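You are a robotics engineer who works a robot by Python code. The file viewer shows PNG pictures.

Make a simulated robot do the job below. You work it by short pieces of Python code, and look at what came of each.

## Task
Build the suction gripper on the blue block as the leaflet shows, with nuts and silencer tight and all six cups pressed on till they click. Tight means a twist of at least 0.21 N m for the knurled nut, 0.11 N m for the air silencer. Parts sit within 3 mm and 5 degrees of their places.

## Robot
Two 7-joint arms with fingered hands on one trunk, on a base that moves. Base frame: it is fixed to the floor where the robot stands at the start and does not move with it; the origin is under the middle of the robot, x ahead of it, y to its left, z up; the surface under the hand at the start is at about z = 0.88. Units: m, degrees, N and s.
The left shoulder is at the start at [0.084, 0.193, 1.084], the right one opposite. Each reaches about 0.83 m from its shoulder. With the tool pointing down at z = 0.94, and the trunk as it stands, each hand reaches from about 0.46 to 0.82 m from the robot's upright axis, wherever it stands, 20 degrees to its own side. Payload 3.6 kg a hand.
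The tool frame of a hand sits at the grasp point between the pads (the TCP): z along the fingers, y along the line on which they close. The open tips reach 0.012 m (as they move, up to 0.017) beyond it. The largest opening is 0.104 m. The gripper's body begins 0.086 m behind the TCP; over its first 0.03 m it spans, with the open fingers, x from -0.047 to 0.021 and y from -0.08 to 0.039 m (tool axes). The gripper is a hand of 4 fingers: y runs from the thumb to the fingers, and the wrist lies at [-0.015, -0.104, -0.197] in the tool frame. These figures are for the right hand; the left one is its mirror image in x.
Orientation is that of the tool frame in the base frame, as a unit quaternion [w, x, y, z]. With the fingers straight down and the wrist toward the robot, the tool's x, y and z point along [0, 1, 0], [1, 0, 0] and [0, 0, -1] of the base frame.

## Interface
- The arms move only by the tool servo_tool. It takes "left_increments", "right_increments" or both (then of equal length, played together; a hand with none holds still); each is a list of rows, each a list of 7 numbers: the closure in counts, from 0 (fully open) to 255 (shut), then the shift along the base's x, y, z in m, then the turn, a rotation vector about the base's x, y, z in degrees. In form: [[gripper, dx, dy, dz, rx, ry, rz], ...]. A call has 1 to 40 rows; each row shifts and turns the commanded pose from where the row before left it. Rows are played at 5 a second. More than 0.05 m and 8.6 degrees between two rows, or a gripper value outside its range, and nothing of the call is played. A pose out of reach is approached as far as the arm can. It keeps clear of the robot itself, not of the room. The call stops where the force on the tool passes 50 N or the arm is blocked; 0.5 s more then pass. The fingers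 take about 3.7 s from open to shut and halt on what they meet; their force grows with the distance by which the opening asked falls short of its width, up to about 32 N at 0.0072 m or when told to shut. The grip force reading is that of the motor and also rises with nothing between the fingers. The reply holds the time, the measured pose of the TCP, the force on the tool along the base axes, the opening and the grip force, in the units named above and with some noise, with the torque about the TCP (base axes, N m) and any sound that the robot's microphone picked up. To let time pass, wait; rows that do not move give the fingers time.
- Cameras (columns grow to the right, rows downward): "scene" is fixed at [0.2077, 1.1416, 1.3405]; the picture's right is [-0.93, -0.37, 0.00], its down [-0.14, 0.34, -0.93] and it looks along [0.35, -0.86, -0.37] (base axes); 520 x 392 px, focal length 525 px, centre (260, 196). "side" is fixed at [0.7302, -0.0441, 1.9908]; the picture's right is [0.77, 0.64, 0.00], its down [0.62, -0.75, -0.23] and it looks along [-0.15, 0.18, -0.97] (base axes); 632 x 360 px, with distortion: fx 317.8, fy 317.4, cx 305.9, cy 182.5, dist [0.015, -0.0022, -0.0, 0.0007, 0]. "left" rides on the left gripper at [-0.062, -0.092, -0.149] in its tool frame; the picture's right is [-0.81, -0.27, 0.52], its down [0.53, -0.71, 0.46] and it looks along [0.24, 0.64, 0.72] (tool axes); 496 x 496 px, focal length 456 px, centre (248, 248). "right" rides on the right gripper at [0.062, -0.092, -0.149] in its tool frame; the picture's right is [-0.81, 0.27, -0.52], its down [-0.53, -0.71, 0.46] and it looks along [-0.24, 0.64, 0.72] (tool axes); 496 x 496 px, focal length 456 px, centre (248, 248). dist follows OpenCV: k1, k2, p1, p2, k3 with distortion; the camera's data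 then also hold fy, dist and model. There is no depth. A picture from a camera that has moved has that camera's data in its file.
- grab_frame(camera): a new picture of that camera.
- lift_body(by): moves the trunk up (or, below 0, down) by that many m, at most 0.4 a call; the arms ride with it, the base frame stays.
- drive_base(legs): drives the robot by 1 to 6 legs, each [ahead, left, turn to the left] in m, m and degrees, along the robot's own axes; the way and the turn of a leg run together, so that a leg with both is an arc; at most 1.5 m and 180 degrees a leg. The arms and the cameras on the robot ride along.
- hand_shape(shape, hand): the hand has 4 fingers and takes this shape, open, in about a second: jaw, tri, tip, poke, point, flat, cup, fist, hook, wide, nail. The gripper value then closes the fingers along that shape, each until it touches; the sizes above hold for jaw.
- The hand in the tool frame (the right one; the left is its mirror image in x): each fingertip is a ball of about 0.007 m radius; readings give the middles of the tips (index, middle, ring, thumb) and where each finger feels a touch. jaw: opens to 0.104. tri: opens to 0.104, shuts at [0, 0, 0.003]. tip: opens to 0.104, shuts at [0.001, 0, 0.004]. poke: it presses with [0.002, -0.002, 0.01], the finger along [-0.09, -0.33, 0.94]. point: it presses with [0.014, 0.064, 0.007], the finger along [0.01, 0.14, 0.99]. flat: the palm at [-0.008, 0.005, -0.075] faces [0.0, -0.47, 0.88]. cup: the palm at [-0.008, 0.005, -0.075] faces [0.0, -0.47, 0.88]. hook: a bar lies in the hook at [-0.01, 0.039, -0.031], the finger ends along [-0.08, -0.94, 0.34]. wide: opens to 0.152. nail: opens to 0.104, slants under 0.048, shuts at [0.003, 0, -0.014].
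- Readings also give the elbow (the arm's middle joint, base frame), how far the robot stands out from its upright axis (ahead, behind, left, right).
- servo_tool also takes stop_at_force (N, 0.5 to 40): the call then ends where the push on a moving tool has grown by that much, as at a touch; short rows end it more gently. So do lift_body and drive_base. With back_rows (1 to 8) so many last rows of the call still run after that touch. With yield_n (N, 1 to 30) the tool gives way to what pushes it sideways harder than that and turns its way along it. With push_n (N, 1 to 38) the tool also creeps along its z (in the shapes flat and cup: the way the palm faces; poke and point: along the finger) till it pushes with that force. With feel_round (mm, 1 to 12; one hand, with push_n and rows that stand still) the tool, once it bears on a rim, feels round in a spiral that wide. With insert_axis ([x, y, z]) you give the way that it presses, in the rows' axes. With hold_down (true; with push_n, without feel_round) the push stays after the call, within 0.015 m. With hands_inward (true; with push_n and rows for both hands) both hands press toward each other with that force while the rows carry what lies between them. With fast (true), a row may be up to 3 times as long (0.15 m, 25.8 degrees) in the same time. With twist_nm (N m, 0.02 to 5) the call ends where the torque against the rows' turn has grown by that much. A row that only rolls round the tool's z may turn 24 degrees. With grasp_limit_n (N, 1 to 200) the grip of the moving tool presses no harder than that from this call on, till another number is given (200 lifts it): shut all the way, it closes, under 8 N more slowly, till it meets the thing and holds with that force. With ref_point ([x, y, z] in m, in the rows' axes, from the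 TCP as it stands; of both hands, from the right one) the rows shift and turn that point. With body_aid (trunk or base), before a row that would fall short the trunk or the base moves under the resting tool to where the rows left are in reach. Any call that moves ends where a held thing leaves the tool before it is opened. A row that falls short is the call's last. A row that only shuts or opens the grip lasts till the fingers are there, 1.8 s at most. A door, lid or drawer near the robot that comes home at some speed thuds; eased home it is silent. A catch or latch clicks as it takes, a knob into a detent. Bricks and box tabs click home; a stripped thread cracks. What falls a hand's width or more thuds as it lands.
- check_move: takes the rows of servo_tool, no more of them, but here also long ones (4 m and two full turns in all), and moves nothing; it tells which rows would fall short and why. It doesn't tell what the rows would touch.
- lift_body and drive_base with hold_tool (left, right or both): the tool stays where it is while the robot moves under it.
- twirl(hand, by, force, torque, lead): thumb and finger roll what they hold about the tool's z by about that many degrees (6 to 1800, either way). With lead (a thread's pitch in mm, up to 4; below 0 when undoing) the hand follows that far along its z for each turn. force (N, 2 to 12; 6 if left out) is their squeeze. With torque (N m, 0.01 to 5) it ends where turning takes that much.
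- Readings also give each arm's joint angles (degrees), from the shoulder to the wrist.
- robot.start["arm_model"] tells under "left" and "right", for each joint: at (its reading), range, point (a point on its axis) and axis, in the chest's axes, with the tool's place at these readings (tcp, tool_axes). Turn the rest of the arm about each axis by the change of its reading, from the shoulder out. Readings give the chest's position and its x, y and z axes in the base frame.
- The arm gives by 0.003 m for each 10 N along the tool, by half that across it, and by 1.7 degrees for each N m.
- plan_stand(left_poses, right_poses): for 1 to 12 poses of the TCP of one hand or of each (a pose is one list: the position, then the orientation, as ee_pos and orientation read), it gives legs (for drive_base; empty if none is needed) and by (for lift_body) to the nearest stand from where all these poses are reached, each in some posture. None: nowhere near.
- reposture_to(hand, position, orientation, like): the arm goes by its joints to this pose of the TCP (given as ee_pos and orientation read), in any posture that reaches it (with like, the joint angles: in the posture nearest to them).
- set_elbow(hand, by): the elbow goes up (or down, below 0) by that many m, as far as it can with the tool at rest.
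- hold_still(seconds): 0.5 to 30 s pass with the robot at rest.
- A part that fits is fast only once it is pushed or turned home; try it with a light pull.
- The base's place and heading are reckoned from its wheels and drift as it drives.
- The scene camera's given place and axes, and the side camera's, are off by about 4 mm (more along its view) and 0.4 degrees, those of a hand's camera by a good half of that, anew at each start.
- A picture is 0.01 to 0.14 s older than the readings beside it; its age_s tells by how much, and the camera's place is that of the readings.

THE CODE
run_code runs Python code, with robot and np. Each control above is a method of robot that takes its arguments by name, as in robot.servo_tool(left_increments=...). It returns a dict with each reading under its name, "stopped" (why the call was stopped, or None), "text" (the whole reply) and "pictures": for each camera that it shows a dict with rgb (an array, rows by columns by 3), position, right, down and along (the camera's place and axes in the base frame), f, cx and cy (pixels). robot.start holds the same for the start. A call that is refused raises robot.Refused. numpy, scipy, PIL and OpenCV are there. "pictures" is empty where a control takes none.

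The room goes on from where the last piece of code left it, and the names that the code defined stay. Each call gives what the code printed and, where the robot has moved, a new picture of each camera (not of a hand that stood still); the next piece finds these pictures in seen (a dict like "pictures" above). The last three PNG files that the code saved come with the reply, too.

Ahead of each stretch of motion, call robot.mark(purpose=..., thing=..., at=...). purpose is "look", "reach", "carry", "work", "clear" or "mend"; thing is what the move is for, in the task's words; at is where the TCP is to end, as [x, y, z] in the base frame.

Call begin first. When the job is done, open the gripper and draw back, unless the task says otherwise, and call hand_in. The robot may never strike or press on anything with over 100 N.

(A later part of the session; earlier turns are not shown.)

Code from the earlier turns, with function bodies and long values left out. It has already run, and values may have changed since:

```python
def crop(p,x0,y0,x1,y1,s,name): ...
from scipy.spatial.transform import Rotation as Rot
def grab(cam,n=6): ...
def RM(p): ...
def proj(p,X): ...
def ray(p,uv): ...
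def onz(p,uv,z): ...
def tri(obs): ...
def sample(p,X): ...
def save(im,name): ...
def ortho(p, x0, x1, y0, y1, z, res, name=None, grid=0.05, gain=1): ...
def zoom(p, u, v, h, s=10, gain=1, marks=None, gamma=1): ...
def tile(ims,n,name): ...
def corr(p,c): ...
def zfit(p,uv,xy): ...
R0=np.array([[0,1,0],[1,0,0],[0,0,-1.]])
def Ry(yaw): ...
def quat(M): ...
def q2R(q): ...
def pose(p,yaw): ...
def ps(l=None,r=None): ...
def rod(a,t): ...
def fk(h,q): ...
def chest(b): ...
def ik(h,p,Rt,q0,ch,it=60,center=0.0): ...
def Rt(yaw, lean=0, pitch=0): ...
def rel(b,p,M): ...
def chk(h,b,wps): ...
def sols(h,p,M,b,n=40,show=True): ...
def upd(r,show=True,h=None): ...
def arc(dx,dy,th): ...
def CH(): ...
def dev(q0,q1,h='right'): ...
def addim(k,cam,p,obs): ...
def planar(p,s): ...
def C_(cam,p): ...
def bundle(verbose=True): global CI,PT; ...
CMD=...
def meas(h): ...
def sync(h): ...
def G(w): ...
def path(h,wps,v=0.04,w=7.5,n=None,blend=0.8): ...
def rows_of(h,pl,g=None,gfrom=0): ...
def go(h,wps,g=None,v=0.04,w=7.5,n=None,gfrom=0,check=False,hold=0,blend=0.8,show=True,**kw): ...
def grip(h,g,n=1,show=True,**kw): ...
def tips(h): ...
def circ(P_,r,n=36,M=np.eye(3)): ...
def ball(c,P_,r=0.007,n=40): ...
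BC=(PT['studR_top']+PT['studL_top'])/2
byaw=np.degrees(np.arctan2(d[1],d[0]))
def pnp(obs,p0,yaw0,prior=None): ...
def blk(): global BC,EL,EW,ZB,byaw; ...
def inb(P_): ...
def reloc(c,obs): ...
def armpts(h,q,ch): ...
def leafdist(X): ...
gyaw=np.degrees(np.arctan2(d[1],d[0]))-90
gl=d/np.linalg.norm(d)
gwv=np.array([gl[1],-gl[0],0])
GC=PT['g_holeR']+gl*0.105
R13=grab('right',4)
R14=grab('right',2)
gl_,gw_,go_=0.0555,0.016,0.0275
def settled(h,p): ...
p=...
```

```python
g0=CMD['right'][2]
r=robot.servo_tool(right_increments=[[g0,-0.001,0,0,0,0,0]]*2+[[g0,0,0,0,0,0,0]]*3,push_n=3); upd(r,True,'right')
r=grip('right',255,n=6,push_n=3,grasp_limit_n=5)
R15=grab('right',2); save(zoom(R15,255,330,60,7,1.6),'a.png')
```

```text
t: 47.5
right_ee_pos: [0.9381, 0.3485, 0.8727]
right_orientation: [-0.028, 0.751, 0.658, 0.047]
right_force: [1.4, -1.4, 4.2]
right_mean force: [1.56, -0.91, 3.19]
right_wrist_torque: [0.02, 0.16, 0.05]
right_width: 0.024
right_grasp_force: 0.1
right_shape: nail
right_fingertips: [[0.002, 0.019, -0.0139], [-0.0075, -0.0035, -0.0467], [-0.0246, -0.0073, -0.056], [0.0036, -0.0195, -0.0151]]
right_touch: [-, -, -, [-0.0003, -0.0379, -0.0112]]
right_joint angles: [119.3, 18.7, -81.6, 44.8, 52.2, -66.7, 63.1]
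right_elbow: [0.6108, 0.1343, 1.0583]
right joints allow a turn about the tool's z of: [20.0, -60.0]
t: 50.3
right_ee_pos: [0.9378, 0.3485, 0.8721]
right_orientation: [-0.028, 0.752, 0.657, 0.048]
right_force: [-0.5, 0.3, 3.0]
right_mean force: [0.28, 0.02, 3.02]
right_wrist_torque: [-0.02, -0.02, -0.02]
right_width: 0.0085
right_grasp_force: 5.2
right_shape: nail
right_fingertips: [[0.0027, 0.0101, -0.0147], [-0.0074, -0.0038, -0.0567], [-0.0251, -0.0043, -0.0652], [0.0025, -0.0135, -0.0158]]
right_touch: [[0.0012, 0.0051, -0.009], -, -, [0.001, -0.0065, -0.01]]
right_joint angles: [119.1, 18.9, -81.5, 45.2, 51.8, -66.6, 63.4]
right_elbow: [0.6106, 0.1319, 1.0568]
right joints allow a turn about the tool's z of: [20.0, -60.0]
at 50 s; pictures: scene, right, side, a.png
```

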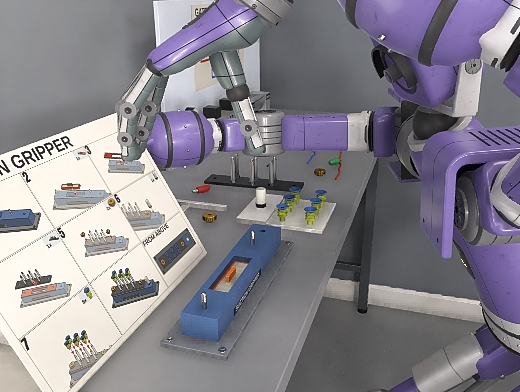

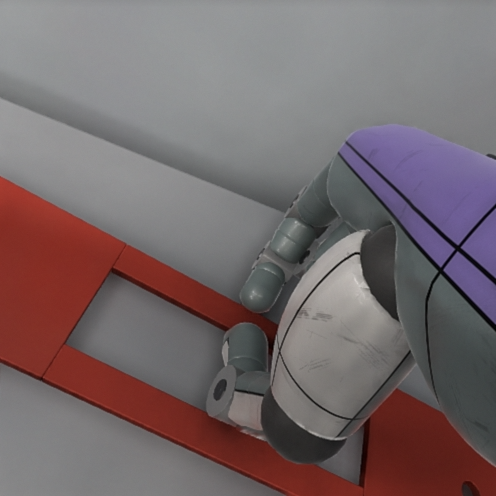

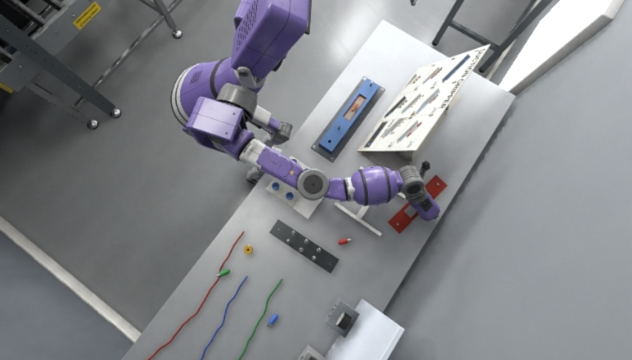

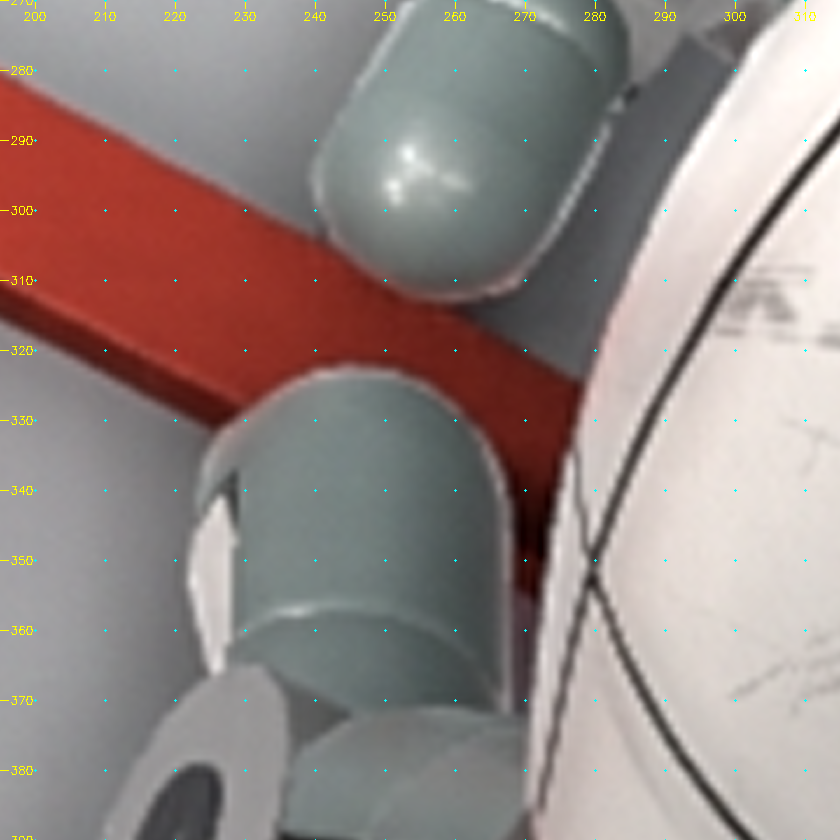

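```python
robot.mark(purpose='carry',thing='red gasket',at=[0.547,0.485,0.917])
p=CMD['right'][0]
r=go('right',[(p+[0,0,0.016],None)],v=0.005)
R16=grab('right',3)
tile([zoom(R16,120,262,40,5,1.5),zoom(R16,52,366,40,5,1.5),zoom(R16,360,456,40,5,2),zoom(R16,255,320,40,5,1.6)],4,'a.png')
```

```text
t: 51.8
right_ee_pos: [0.9368, 0.3468, 0.8877]
right_orientation: [-0.028, 0.752, 0.657, 0.047]
right_force: [-0.2, 0.3, -0.2]
right_wrist_torque: [-0.03, -0.01, 0.0]
right_width: 0.0067
right_grasp_force: 5.0
right_shape: nail
right_fingertips: [[0.0036, 0.0087, -0.0137], [-0.0074, -0.0038, -0.0567], [-0.0251, -0.0043, -0.0652], [0.0017, -0.0126, -0.0152]]
right_touch: [[-0.0001, 0.0039, -0.0087], -, -, [-0.001, -0.0086, -0.007]]
right_joint angles: [120.3, 19.0, -80.8, 45.5, 52.1, -68.2, 62.7]
right_elbow: [0.6108, 0.135, 1.0658]
right joints allow a turn about the tool's z of: [20.0, -60.0]
stopped: None | err mm [-1.  -1.7 -0.4] deg [0.22 0.34 0.1 ]
at 52 s; pictures: scene, right, side, a.png
```

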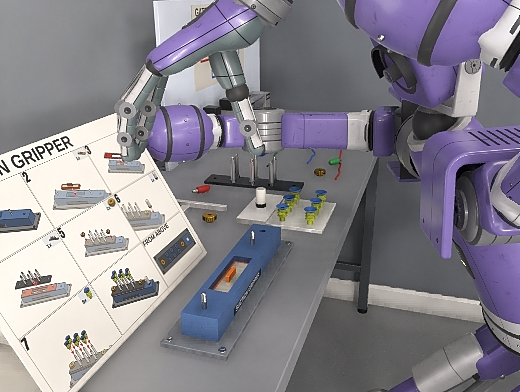

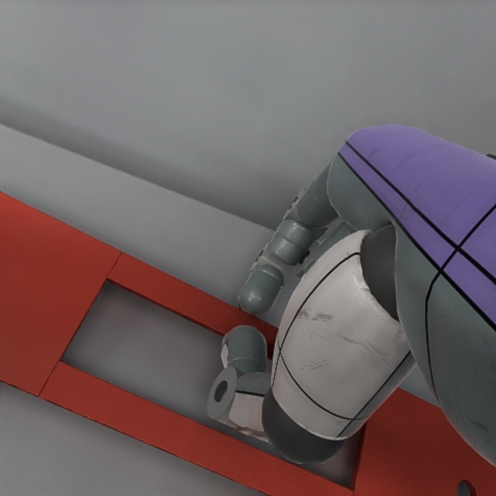

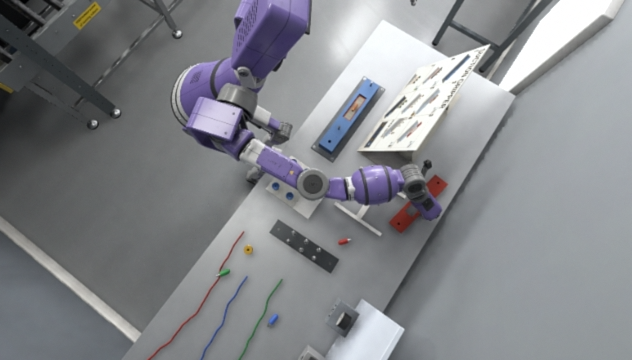

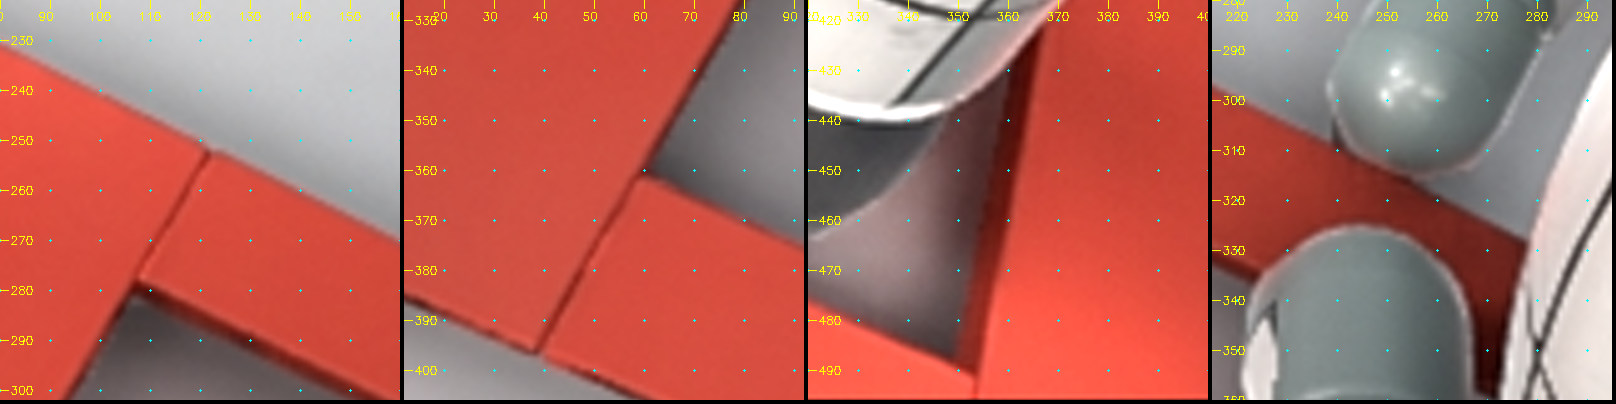

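```python
GM=[(gl_,-gw_,0),(gl_,-go_,0),(gl_,gw_,0),(gl_,go_,0),(-gl_,gw_,0)]
def gfit(P_,o):
    c=C_('right',P_); p,M=settled('right',P_)
    x=pnp([(c,m,uv,.5) for m,uv in zip(GM,o) if uv is not None],p+M@[0,-0.022,-0.01],np.degrees(np.arctan2(M[1,0],M[0,0])))
    Q=Rot.from_euler('ZYX',x[3:],degrees=True).as_matrix(); print('tcp',p,'rail in tool',(x[:3]+Q@[0,-0.02175,0]-p)@M,'corners z',[round((x[:3]+Q@[a,b,0])[2],4) for a in(.125,-.125) for b in(go_,-go_)]); return x
x=gfit(R16,[(107,278),(122,251.8),(59.5,360.3),(39,396.5),(353.8,491.7)])
```

```text
pose [ 0.9105  0.3498  0.8975 84.1906 -0.9687 -5.2866] 
 sd [0.0003 0.0001 0.0005 0.3159 0.9903 1.5634] 
 res [ 0.6 -1.1 -0.3  0.8 -0.1  0.7 -0.1 -0.3 -0.  -0.1]
tcp [0.9365 0.3466 0.8874] rail in tool [ 0.0017 -0.0044 -0.0121] corners z [np.float64(0.8971), np.float64(0.9022), np.float64(0.8929), np.float64(0.8979)]
at 52 s; pictures: none, as the robot has not moved
```

```python
p=CMD['right'][0]
wps=[(p+[-0.002,-0.012,0.018],Rt(gyaw,6,-1.5)),((0.922,0.27,0.935),None),((0.87,0.195,0.975),Rt(-3,6,-1.5)),((0.75,0.20,0.982),Rt(14,6,-1.5)),((0.645,0.265,0.982),Rt(20,6,-1.5)),((0.575,0.40,0.978),Rt(10,6,0)),((0.55,0.485,0.972),Rt(2.3,6,1))]
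gp=np.array([[a,b,-0.01] for a in np.linspace(-.125,.125,11) for b in(-0.053,0.002)])
print([round(leafdist(P_+gp@M_.T)*1000) for P_,M_ in path('right',wps,v=0.022)])
r=go('right',wps,v=0.022,w=5,check=True)
```

```text
[88, 86, 86, 85, 88, 91, 95, 104, 116, 115, 96, 79, 66, 62, 58, 47, 36, 36, 46, 60, 70, 72, 72, 74, 77, 80, 84, 87, 91, 94, 98, 102, 104]
t: 58.7
right_ee_pos: [0.549, 0.4851, 0.972]
right_orientation: [-0.043, 0.69, 0.722, 0.03]
right_force: [-0.2, 0.0, 0.3]
right_wrist_torque: [0.01, -0.01, 0.01]
right_width: 0.0065
right_grasp_force: 4.9
right_shape: nail
right_fingertips: [[0.0039, 0.0093, -0.0124], [-0.0074, -0.0038, -0.0567], [-0.0251, -0.0043, -0.0652], [0.0036, -0.0131, -0.0152]]
right_touch: [[0.0012, 0.0042, -0.007], -, -, [0.0007, -0.0077, -0.007]]
right_joint angles: [143.7, 7.6, -91.9, 108.9, 75.1, -97.8, 120.7]
right_elbow: [0.5783, 0.1884, 1.1871]
right joints allow a turn about the tool's z of: [100.0, -250.0]
stopped: None | err mm [-1.   0.1  0. ] deg [-0.06 -0.08  0.24]
at 59 s; pictures: scene, right, side
```

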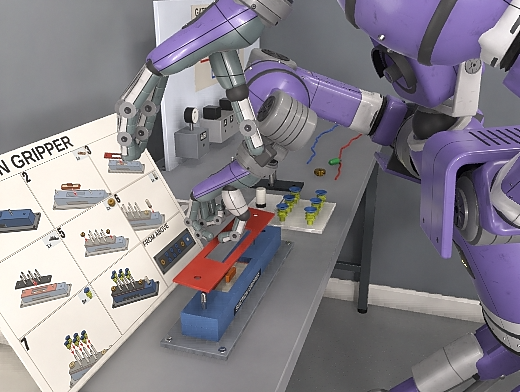

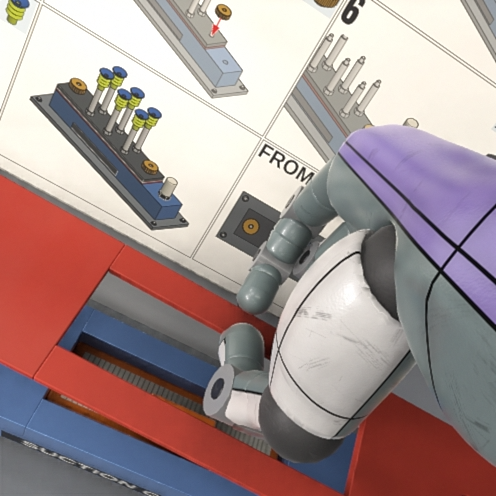

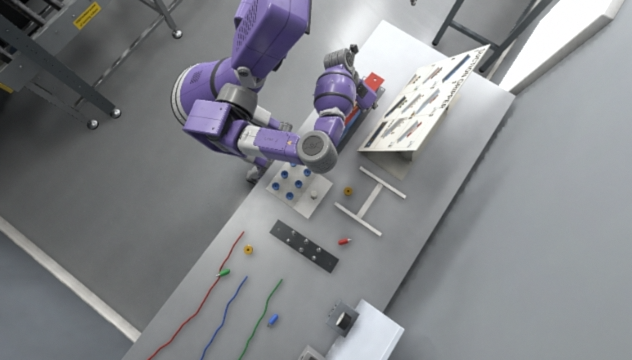

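```python
R17=grab('right',3);S17=grab('scene',4);D17=grab('side',4); allp=np.array(list(PT.values())); c=C_('right',R17)
tile([zoom(R17,115,262,28,7,1.4,proj(c,allp)),zoom(R17,45,375,35,5.6,1.5,proj(c,allp)),zoom(R17,85,325,28,7,1.8,proj(c,allp)),zoom(R17,355,468,28,7,2,proj(c,allp)),zoom(R17,468,468,28,7,2,proj(c,allp)),zoom(R17,270,455,40,4.9,2,proj(c,allp)),zoom(D17,374,84,14,14,1.1,proj(CI['sd'],allp))],4,'a.png')
tile([zoom(S17,198,285,30,12,1.2,proj(CI['sc'],allp)),zoom(S17,255,225,30,12,1.2,proj(CI['sc'],allp))],2,'b.png')
```

```text
at 59 s; pictures: a.png, b.png
```

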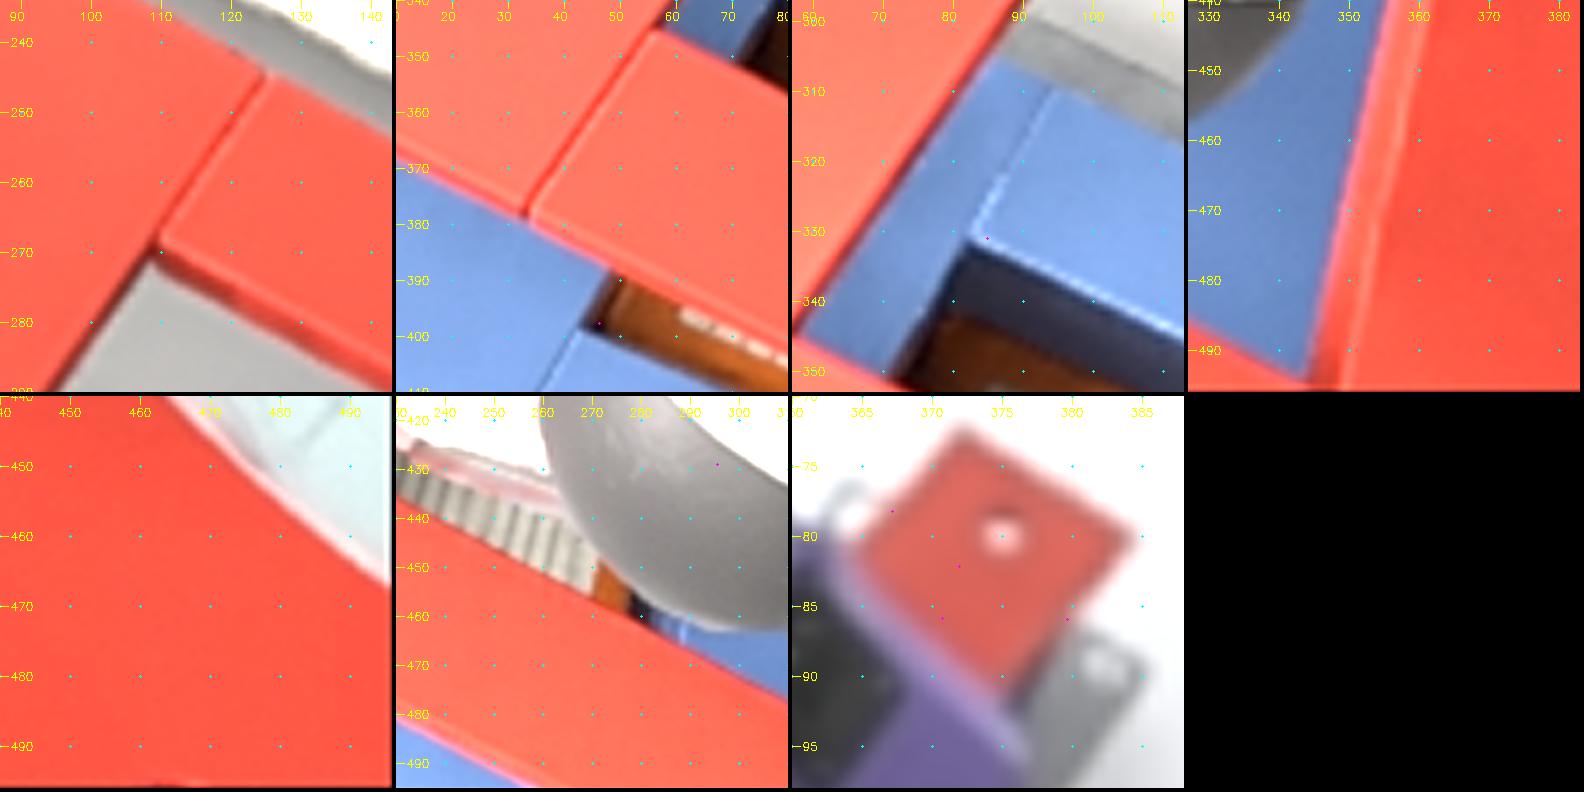

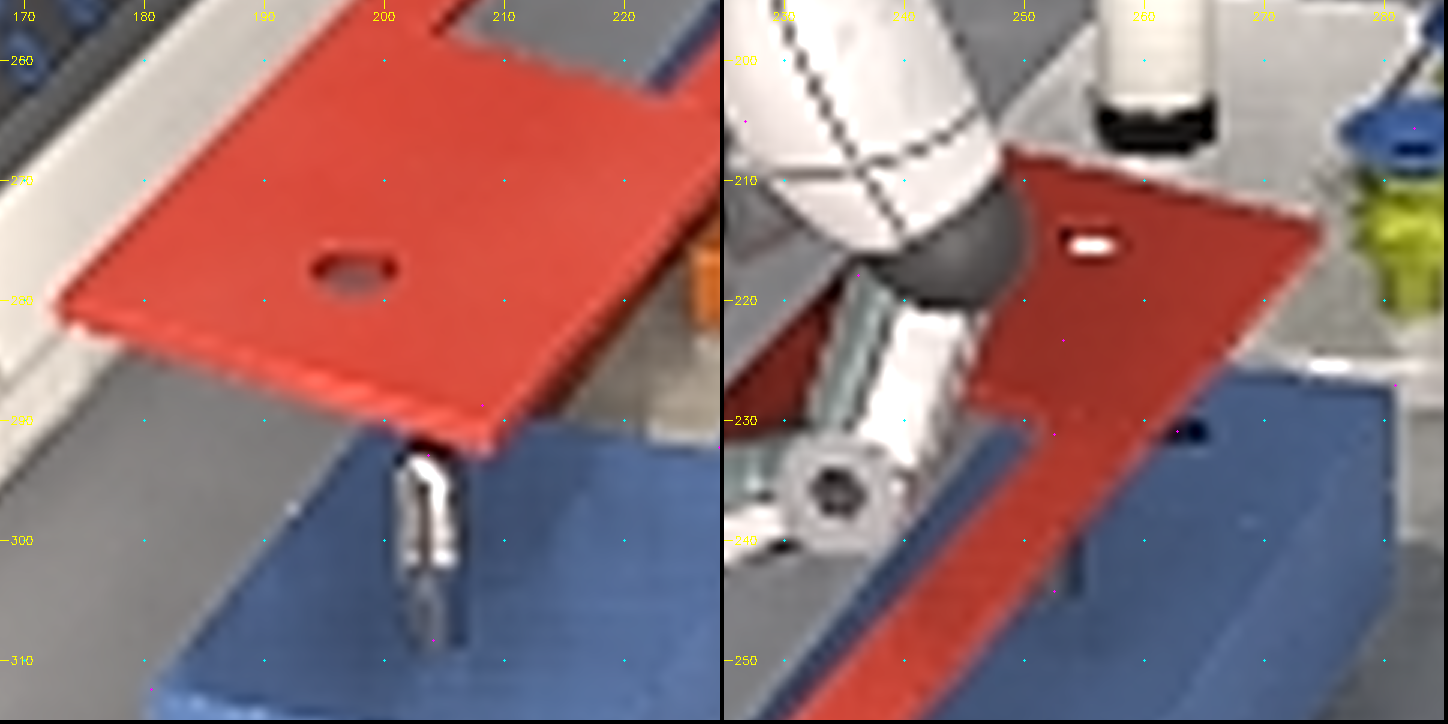

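```python
c=reloc(C_('right',R17),dict(pk_FL=(82.3,331),pk_NL=(43,398))); cs_=CI['sc']; cd_=CI['sd']
obs=[(c,m,uv,.6) for m,uv in zip(GM,[(109.3,268.3),(125.3,244),(55.7,344.8),(33,378.3)])]
obs+=[(cs_,(.1245,-go_,0),(172.3,280),.4),(cs_,(.1245,go_,0),(209.3,290.7),.4),(cs_,(.105,0,0),(197.6,277.5),.3),(cs_,(-.105,0,0),(255.4,214.9),.3),(cs_,(-.1245,go_,0),(275.3,213.3),.4),(cs_,(gl_,-gw_,0),(203.8,258),.5),(cs_,(gl_,gw_,0),(223.5,263),.5)]
obs+=[(cd_,(.1245,go_,0),(372.2,71.8),.4),(cd_,(.1245,-go_,0),(384.8,80),.4),(cd_,(.105,0,-.001),(375,79.9),.3)]
x=pnp(obs,[0.525,0.485,0.98],94)
def show_g(x):
    Q=Rot.from_euler('ZYX',x[3:],degrees=True).as_matrix()
    print('centre',inb(x[:3]),'holeL',inb(x[:3]+Q@[.105,0,0]),'holeR',inb(x[:3]+Q@[-.105,0,0])); return Q
Q=show_g(x); p,M=settled('right',R17); print(p,(x[:3]-p)@M)
```

```text
reloc [ 0.6  -1.01 -0.08] [-0.3  0.1  0.4 -0.1  0.6 -1.  -0.1]
pose [ 0.5252  0.4852  0.9806 90.0723  2.6739 -5.9317] 
 sd [0.0002 0.0001 0.0002 0.1206 0.1448 0.55  ] 
 res [-1.6  0.3 -1.4  1.4  0.6  0.3  1.7 -1.9  1.2 -1.3 -0.6  0.6 -0.   0.5  1.7 -1.1 -1.   1.   0.3 -1.5  0.5  0.2 -0.1  0.3  0.4 -0.9  0.9 -1. ]
centre [ 1.6  0.  53.7] holeL [106.2   7.2  48.8] holeR [-103.    -7.2   58.6]
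[0.5488 0.4847 0.9713] [ 0.0025 -0.0237 -0.0086]
at 59 s; pictures: none, as the robot has not moved
```

```python
def objmove(h,x,xt,P_):
    # hand pose that takes object pose x to xt, as a change on the commanded pose
    p,M=settled(h,P_)
    dQ=Rot.from_euler('ZYX',xt[3:],degrees=True).as_matrix()@Rot.from_euler('ZYX',x[3:],degrees=True).as_matrix().T
    pn=np.array(xt[:3])+dQ@(p-x[:3]); return CMD[h][0]+pn-p,dQ@CMD[h][1]
tg=objmove('right',x,np.r_[BC+[0,0,0.0315],byaw,0,-2.5],R17); print(tg[0])
r=go('right',[tg],v=0.005,w=1.2,hold=1)
R18=grab('right',3);S18=grab('scene',4);D18=grab('side',4); c=C_('right',R18)
tile([zoom(R18,112,275,40,5,1.4,proj(c,allp)),zoom(R18,45,372,40,5,1.5,proj(c,allp)),zoom(R18,335,458,40,5,1.7,proj(c,allp)),zoom(D18,374,84,14,14,1.1,proj(CI['sd'],allp))],4,'a.png')
tile([zoom(S18,202,292,30,12,1.2,proj(CI['sc'],allp)),zoom(S18,252,235,30,12,1.2,proj(CI['sc'],allp))],2,'b.png')
```

```text
[0.5495 0.4854 0.9484]
t: 60.6
right_ee_pos: [0.5479, 0.485, 0.9476]
right_orientation: [-0.081, 0.668, 0.74, 0.023]
right_force: [-0.4, 0.2, -0.6]
right_wrist_torque: [0.01, 0.02, -0.02]
right_width: 0.0065
right_grasp_force: 5.6
right_shape: nail
right_fingertips: [[0.0039, 0.0093, -0.0124], [-0.0074, -0.0038, -0.0567], [-0.0251, -0.0043, -0.0652], [0.0036, -0.0131, -0.0152]]
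right_touch: [[0.0012, 0.0038, -0.0083], -, -, [-0.0004, -0.0076, -0.0069]]
right_joint angles: [139.6, 11.0, -92.2, 111.6, 72.1, -92.9, 119.1]
right_elbow: [0.5883, 0.1709, 1.1637]
right joints allow a turn about the tool's z of: [80.0, -250.0]
stopped: None | err mm [-1.6 -0.4 -0.8] deg [-0.13 -0.08 -0.21]
at 61 s; pictures: scene, right, side, a.png, b.png
```

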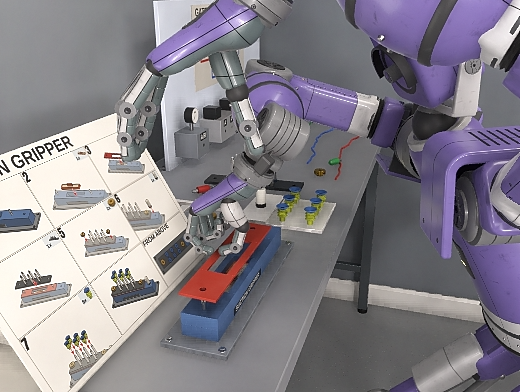

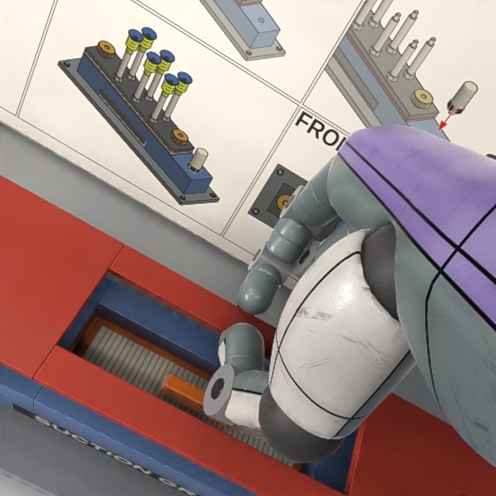

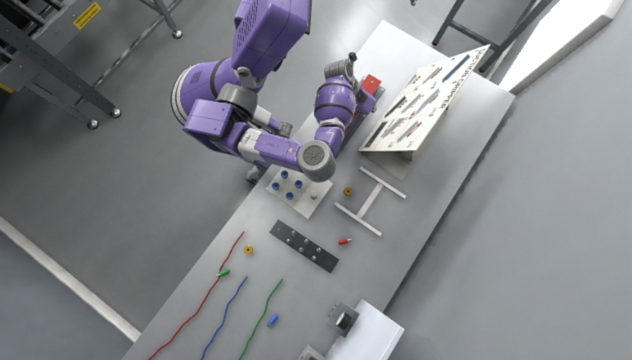

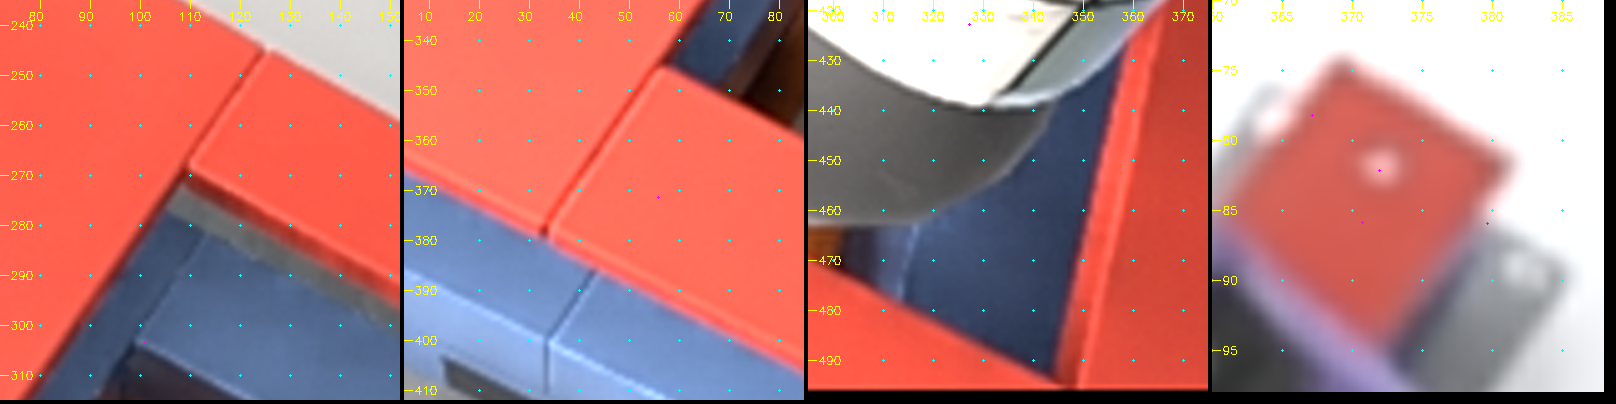

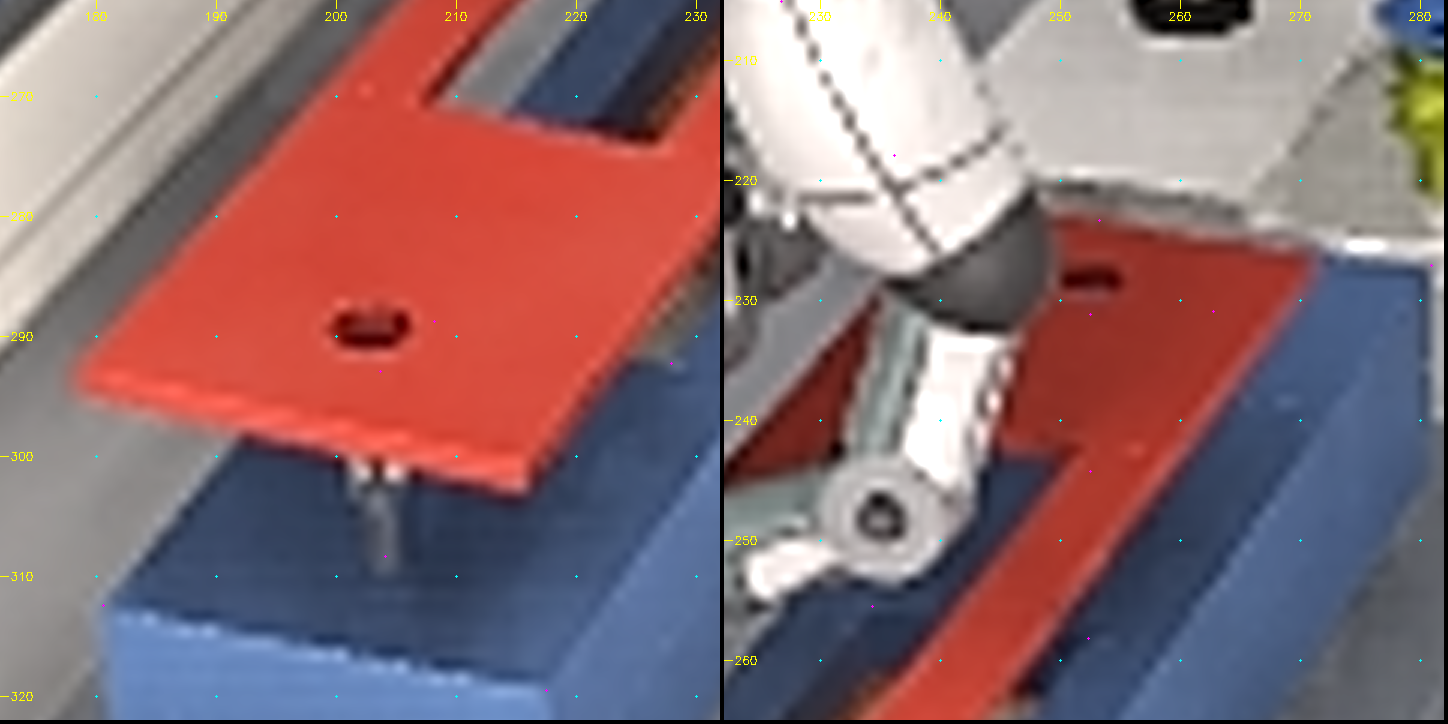

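```python
PT['seamNL']=BC+EL*0.0555-EW*0.0275; PT['seamFL']=BC+EL*0.0555+EW*0.0275
c=reloc(C_('right',R18),dict(pk_FL=(98.7,303.5),seamNL=(33.7,400),seamFL=(113.5,281.7)))
obs=[(c,m,uv,.6) for m,uv in zip(GM,[(109.3,268.3),(125.3,244),(55.7,344.8),(33,378.3)])]
obs+=[(cs_,(.1245,-go_,0),(178,292.8),.4),(cs_,(.1245,go_,0),(216,300.8),.4),(cs_,(.105,0,0),(203,289.3),.3),(cs_,(-.105,0,0),(252.5,228.1),.3),(cs_,(-.1245,go_,0),(272,225.9),.4),(cs_,(gl_,-gw_,0),(206.5,270.8),.5),(cs_,(gl_,gw_,0),(226.7,274.3),.5)]
obs+=[(cd_,(.1245,go_,0),(369.2,73.7),.4),(cd_,(.1245,-go_,0),(381.8,81.4),.4),(cd_,(.105,0,-.001),(372.1,81.8),.3)]
x=pnp(obs,[0.525,0.485,0.96],94);Q=show_g(x)
```

```text
reloc [ 0.76 -0.63 -0.25] [-0.1  0.7  1.   0.2 -0.9 -1.   0.8 -0.6 -0.3]
pose [ 0.5252  0.4838  0.9582 93.5793  0.2496 -2.2411] 
 sd [0.0002 0.0001 0.0002 0.1182 0.1444 0.5376] 
 res [-0.9 -0.1 -0.4  0.9  0.2  0.7  0.7 -1.   1.1 -0.4 -0.8  0.2 -0.6  0.2  1.2 -0.5 -1.7  0.4  0.5 -1.2  0.5  0.  -0.3  0.1  0.5 -0.1  1.4 -0.6]
centre [ 0.2 -0.1 31.3] holeL [105.2   0.7  30.8] holeR [-104.8   -0.9   31.7]
at 61 s; pictures: none, as the robot has not moved
```

```python
tg=objmove('right',x,np.r_[BC+[0,0,0.0205]-EW*0.0002,x[3]+0.3,0.1,-2.2],R18)
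r=go('right',[(tg[0]+[0,0,0.009],tg[1]),tg],v=0.003,hold=1,stop_at_force=2.5)
S19=grab('scene',4)
tile([zoom(S19,202,296,25,12,1.2),zoom(S19,252,235,25,12,1.2)],2,'b.png')
```

```text
t: 62.2
right_ee_pos: [0.5485, 0.4848, 0.9364]
right_orientation: [-0.086, 0.664, 0.742, 0.025]
right_force: [0.0, -0.6, 0.1]
right_wrist_torque: [-0.03, 0.0, -0.04]
right_width: 0.0065
right_grasp_force: 4.7
right_shape: nail
right_fingertips: [[0.0039, 0.0093, -0.0124], [-0.0074, -0.0038, -0.0567], [-0.0251, -0.0043, -0.0652], [0.0036, -0.0131, -0.0152]]
right_touch: [[0.0013, 0.0044, -0.007], -, -, [-0.0002, -0.0081, -0.007]]
right_joint angles: [138.4, 11.5, -92.9, 112.4, 70.5, -91.9, 119.5]
right_elbow: [0.5942, 0.1692, 1.1538]
right joints allow a turn about the tool's z of: [80.0, -250.0]
stopped: None | err mm [-0.8 -0.6 -1.2] deg [ 0.31  0.11 -0.03]
at 62 s; pictures: scene, right, side, b.png
```

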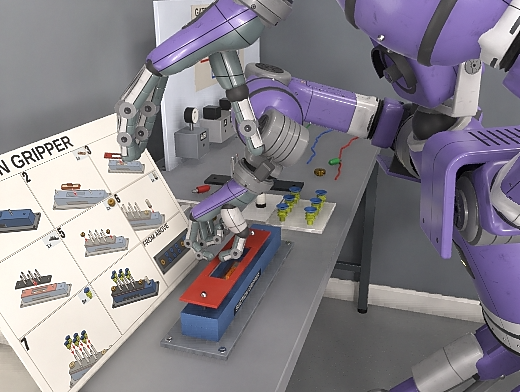

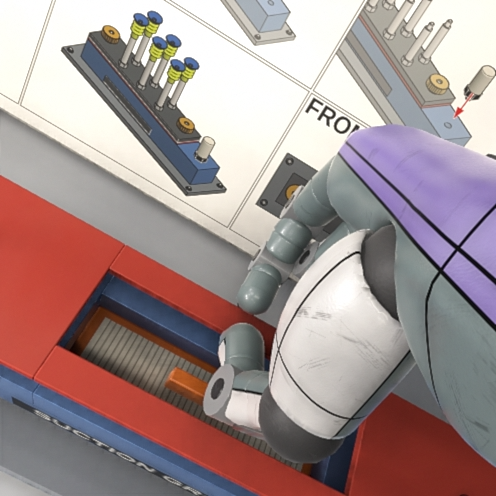

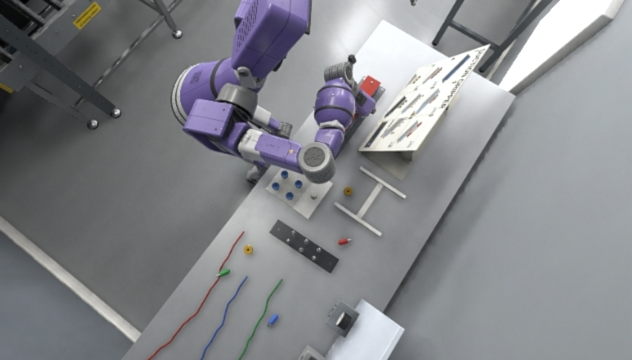

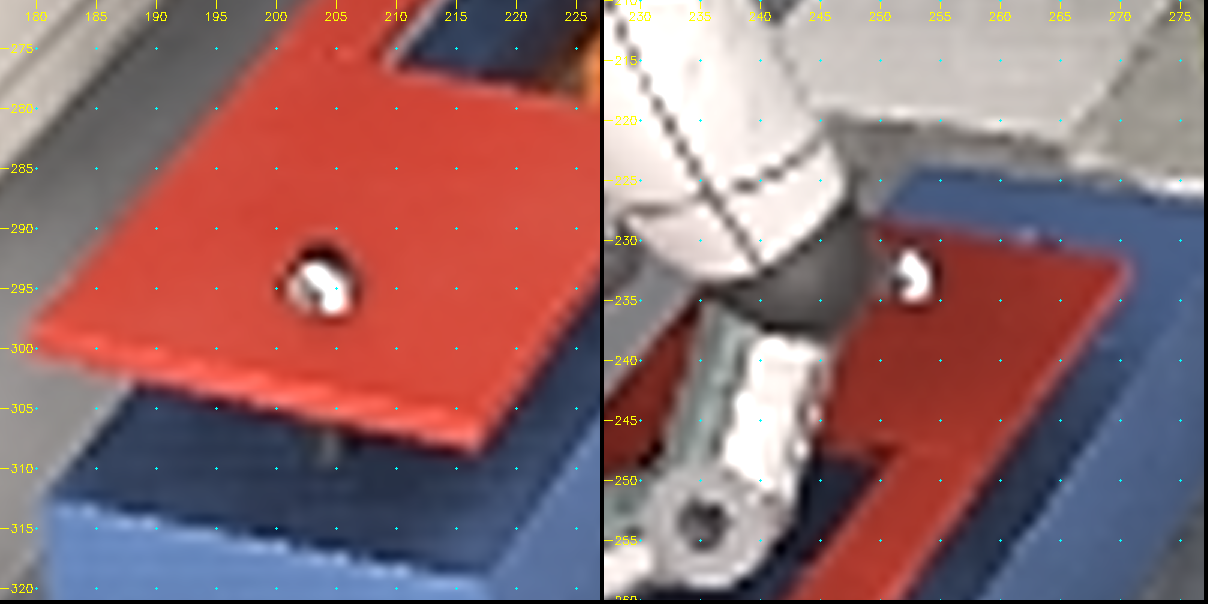

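```python
p=CMD['right'][0]
r=go('right',[(p+[0,0,-0.015],None)],v=0.004,stop_at_force=2)
robot.mark(purpose='clear',thing='red gasket',at=[0.56,0.44,1.0])
r=grip('right',G(0.021),n=2)
r=go('right',[(CMD['right'][0]+[0,0,0.03],None)],v=0.01,show=False)
```

```text
t: 63.7
right_ee_pos: [0.5491, 0.485, 0.9227]
right_orientation: [-0.086, 0.664, 0.742, 0.025]
right_force: [0.5, 0.8, -0.2]
right_wrist_torque: [0.02, 0.01, -0.01]
right_width: 0.0065
right_grasp_force: 4.9
right_shape: nail
right_fingertips: [[0.0039, 0.0093, -0.0124], [-0.0074, -0.0038, -0.0567], [-0.0251, -0.0043, -0.0652], [0.0036, -0.0131, -0.0152]]
right_touch: [[0.0006, 0.004, -0.008], -, -, [0.0005, -0.0083, -0.0078]]
right_joint angles: [136.9, 11.3, -94.2, 112.8, 68.5, -91.3, 120.4]
right_elbow: [0.5946, 0.1727, 1.152]
right joints allow a turn about the tool's z of: [110.0, -260.0]
stopped: None | err mm [-0.2 -0.4  0.1] deg [ 0.31  0.11 -0.03]
t: 65.2
right_ee_pos: [0.5491, 0.4849, 0.923]
right_orientation: [-0.087, 0.664, 0.742, 0.024]
right_force: [-0.5, 1.4, -0.3]
right_mean force: [0.05, 0.07, -0.09]
right_wrist_torque: [-0.02, 0.07, 0.03]
right_width: 0.0209
right_grasp_force: 0.1
right_shape: nail
right_fingertips: [[0.002, 0.0179, -0.0133], [-0.0089, -0.0037, -0.0473], [-0.0243, -0.0071, -0.0563], [0.0017, -0.0194, -0.0147]]
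right_joint angles: [136.9, 11.3, -94.2, 112.8, 68.6, -91.3, 120.4]
right_elbow: [0.5946, 0.1727, 1.152]
right joints allow a turn about the tool's z of: [110.0, -260.0]
at 67 s; pictures: scene, right, side
```

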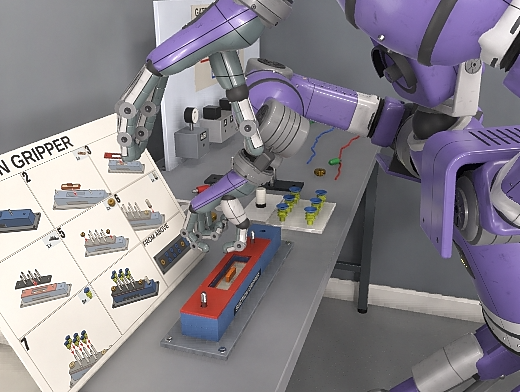

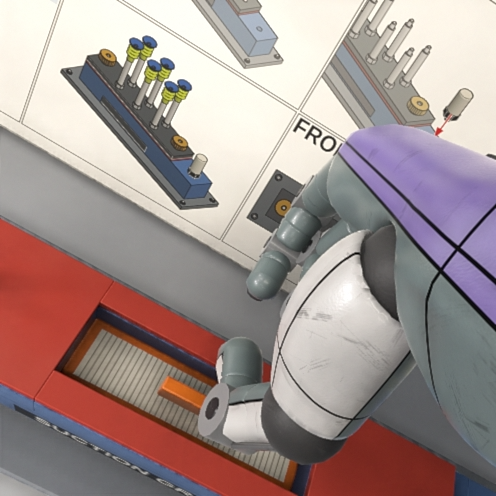

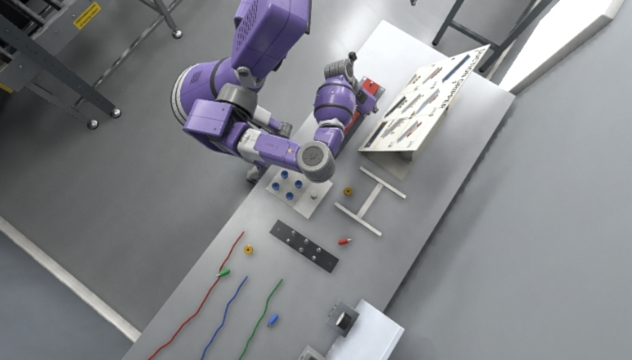

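```python
S20=grab('scene',4); R20=grab('right',3)
PC=(PT['p_holeN']+PT['p_holeF'])/2; d=PT['p_holeF']-PT['p_holeN']; pyaw=np.degrees(np.arctan2(d[1],d[0])); print(PC,pyaw)
robot.mark(purpose='reach',thing='black plate with the six stems',at=[float(PC[0]),float(PC[1]),0.892])
r=go('right',[((0.555,0.465,0.995),Rt(12,7)),((0.59,0.36,1.01),Rt(40,4)),((0.67,0.18,1.01),Rt(72,2)),((PC[0],PC[1],0.995),Rt(pyaw+90,2))],g=0,check=True,grasp_limit_n=200)
if r: r=upd(robot.hand_shape(shape='tri',hand='right'),h='right')
```

```text
[ 0.697  -0.0172  0.8893] 6.2391533894570665
t: 70.6
right_ee_pos: [0.6964, -0.0169, 0.9946]
right_orientation: [-0.02, -0.054, 0.998, 0.001]
right_force: [-0.4, 0.2, 0.4]
right_wrist_torque: [-0.02, 0.02, -0.01]
right_width: 0.0956
right_grasp_force: 0.2
right_shape: nail
right_fingertips: [[-0.0002, 0.0568, 0.0028], [-0.0089, -0.0037, -0.0473], [-0.0243, -0.0071, -0.0563], [-0.0003, -0.0598, 0.0017]]
right_joint angles: [125.9, 85.2, -71.3, 82.6, 124.7, -100.8, -66.2]
right_elbow: [0.4632, -0.1776, 1.092]
right joints allow a turn about the tool's z of: [140.0, -30.0]
stopped: None | err mm [-0.6  0.3 -0.4] deg [ 0.21  0.31 -0.05]
t: 71.8
right_ee_pos: [0.6963, -0.0169, 0.9947]
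right_orientation: [-0.018, -0.054, 0.998, -0.002]
right_force: [-0.5, 0.6, -0.1]
right_wrist_torque: [-0.04, 0.0, -0.02]
right_width: 0.0939
right_grasp_force: 0.0
right_shape: tri
right_fingertips: [[0.0071, 0.0551, 0.004], [-0.0093, 0.0547, 0.0027], [-0.0243, -0.0071, -0.0563], [-0.0003, -0.0598, 0.0017]]
right_joint angles: [125.9, 85.2, -71.3, 82.8, 124.5, -100.7, -66.0]
right_elbow: [0.4632, -0.1776, 1.092]
at 72 s; pictures: scene, right, side
```

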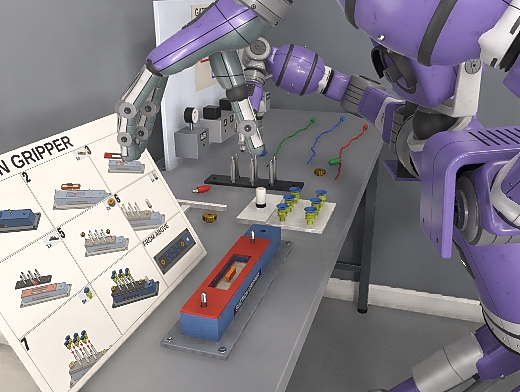

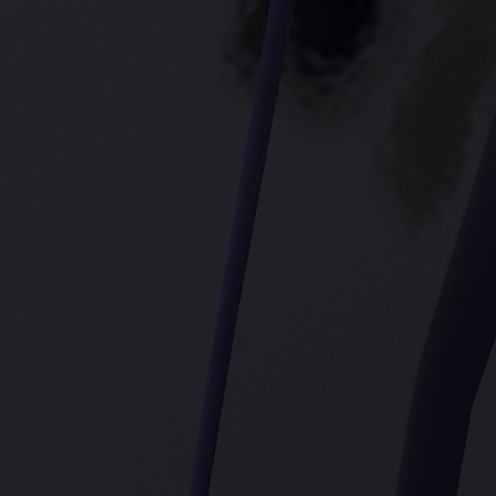

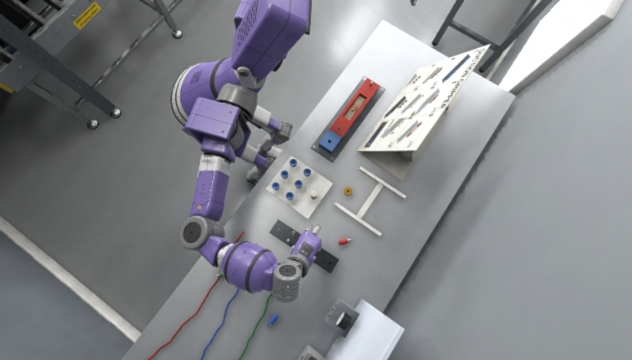

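```python
M=Rt(pyaw+90,5,-1); tg=PC+[0.0003,0.0007,0]+M[:,1]*0.0015+M[:,0]*0.0005
r=go('right',[((tg[0],tg[1],0.96),M),((tg[0],tg[1],0.905),None)],g=G(0.074),v=0.02,check=True)
print(tips('right')-PC)
```

```text
t: 76.1
right_ee_pos: [0.6947, -0.0147, 0.9043]
right_orientation: [-0.045, -0.055, 0.997, 0.006]
right_force: [0.7, 0.0, 1.1]
right_wrist_torque: [0.06, -0.02, 0.0]
right_width: 0.0741
right_grasp_force: 0.2
right_shape: tri
right_fingertips: [[0.0084, 0.0438, 0.0039], [-0.0094, 0.0443, 0.0046], [-0.0243, -0.0071, -0.0563], [-0.0004, -0.0451, 0.0026]]
right_joint angles: [114.1, 87.0, -76.7, 83.9, 127.2, -89.2, -74.9]
right_elbow: [0.4587, -0.1816, 1.078]
right joints allow a turn about the tool's z of: [150.0, -100.0]
stopped: None | err mm [-1.9  0.3 -0.7] deg [-0.04  0.11  0.12]
[[-0.0158  0.0451  0.0126]
 [ 0.0017  0.0476  0.0103]
 [ 0.0276 -0.0023  0.0688]
 [ 0.0028 -0.0423  0.0116]]
at 76 s; pictures: scene, right, side
```

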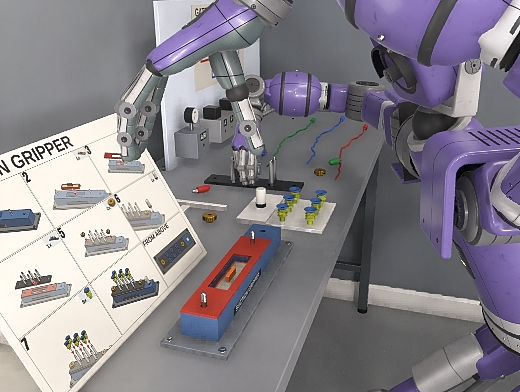

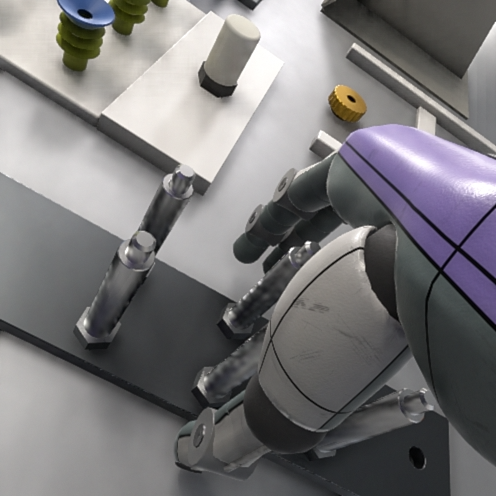

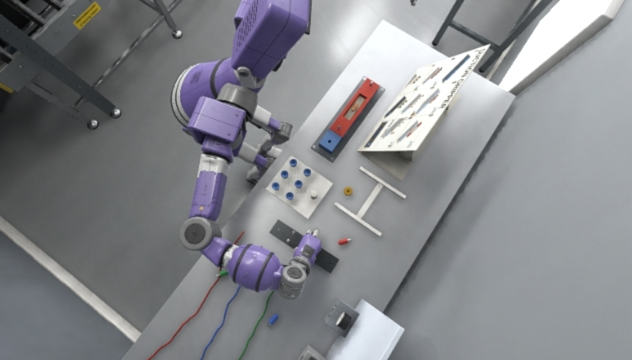

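```python
R21=grab('right',4); c=C_('right',R21); print(settled('right',R21)[0]); allp=np.array(list(PT.values()))
save(zoom(R21,120,270,120,5.5,1.2,proj(c,allp),0.8),'a.png')
tile([zoom(R21,420,435,50,6,1.4,proj(c,allp),0.8),zoom(R21,230,55,50,6,1.0,proj(c,allp)),zoom(R21,90,45,50,6,1.0,proj(c,allp)),zoom(R21,345,110,50,6,1.0,proj(c,allp))],2,'b.png')
```

```text
[ 0.6982 -0.0151  0.9039]
at 76 s; pictures: a.png, b.png
```

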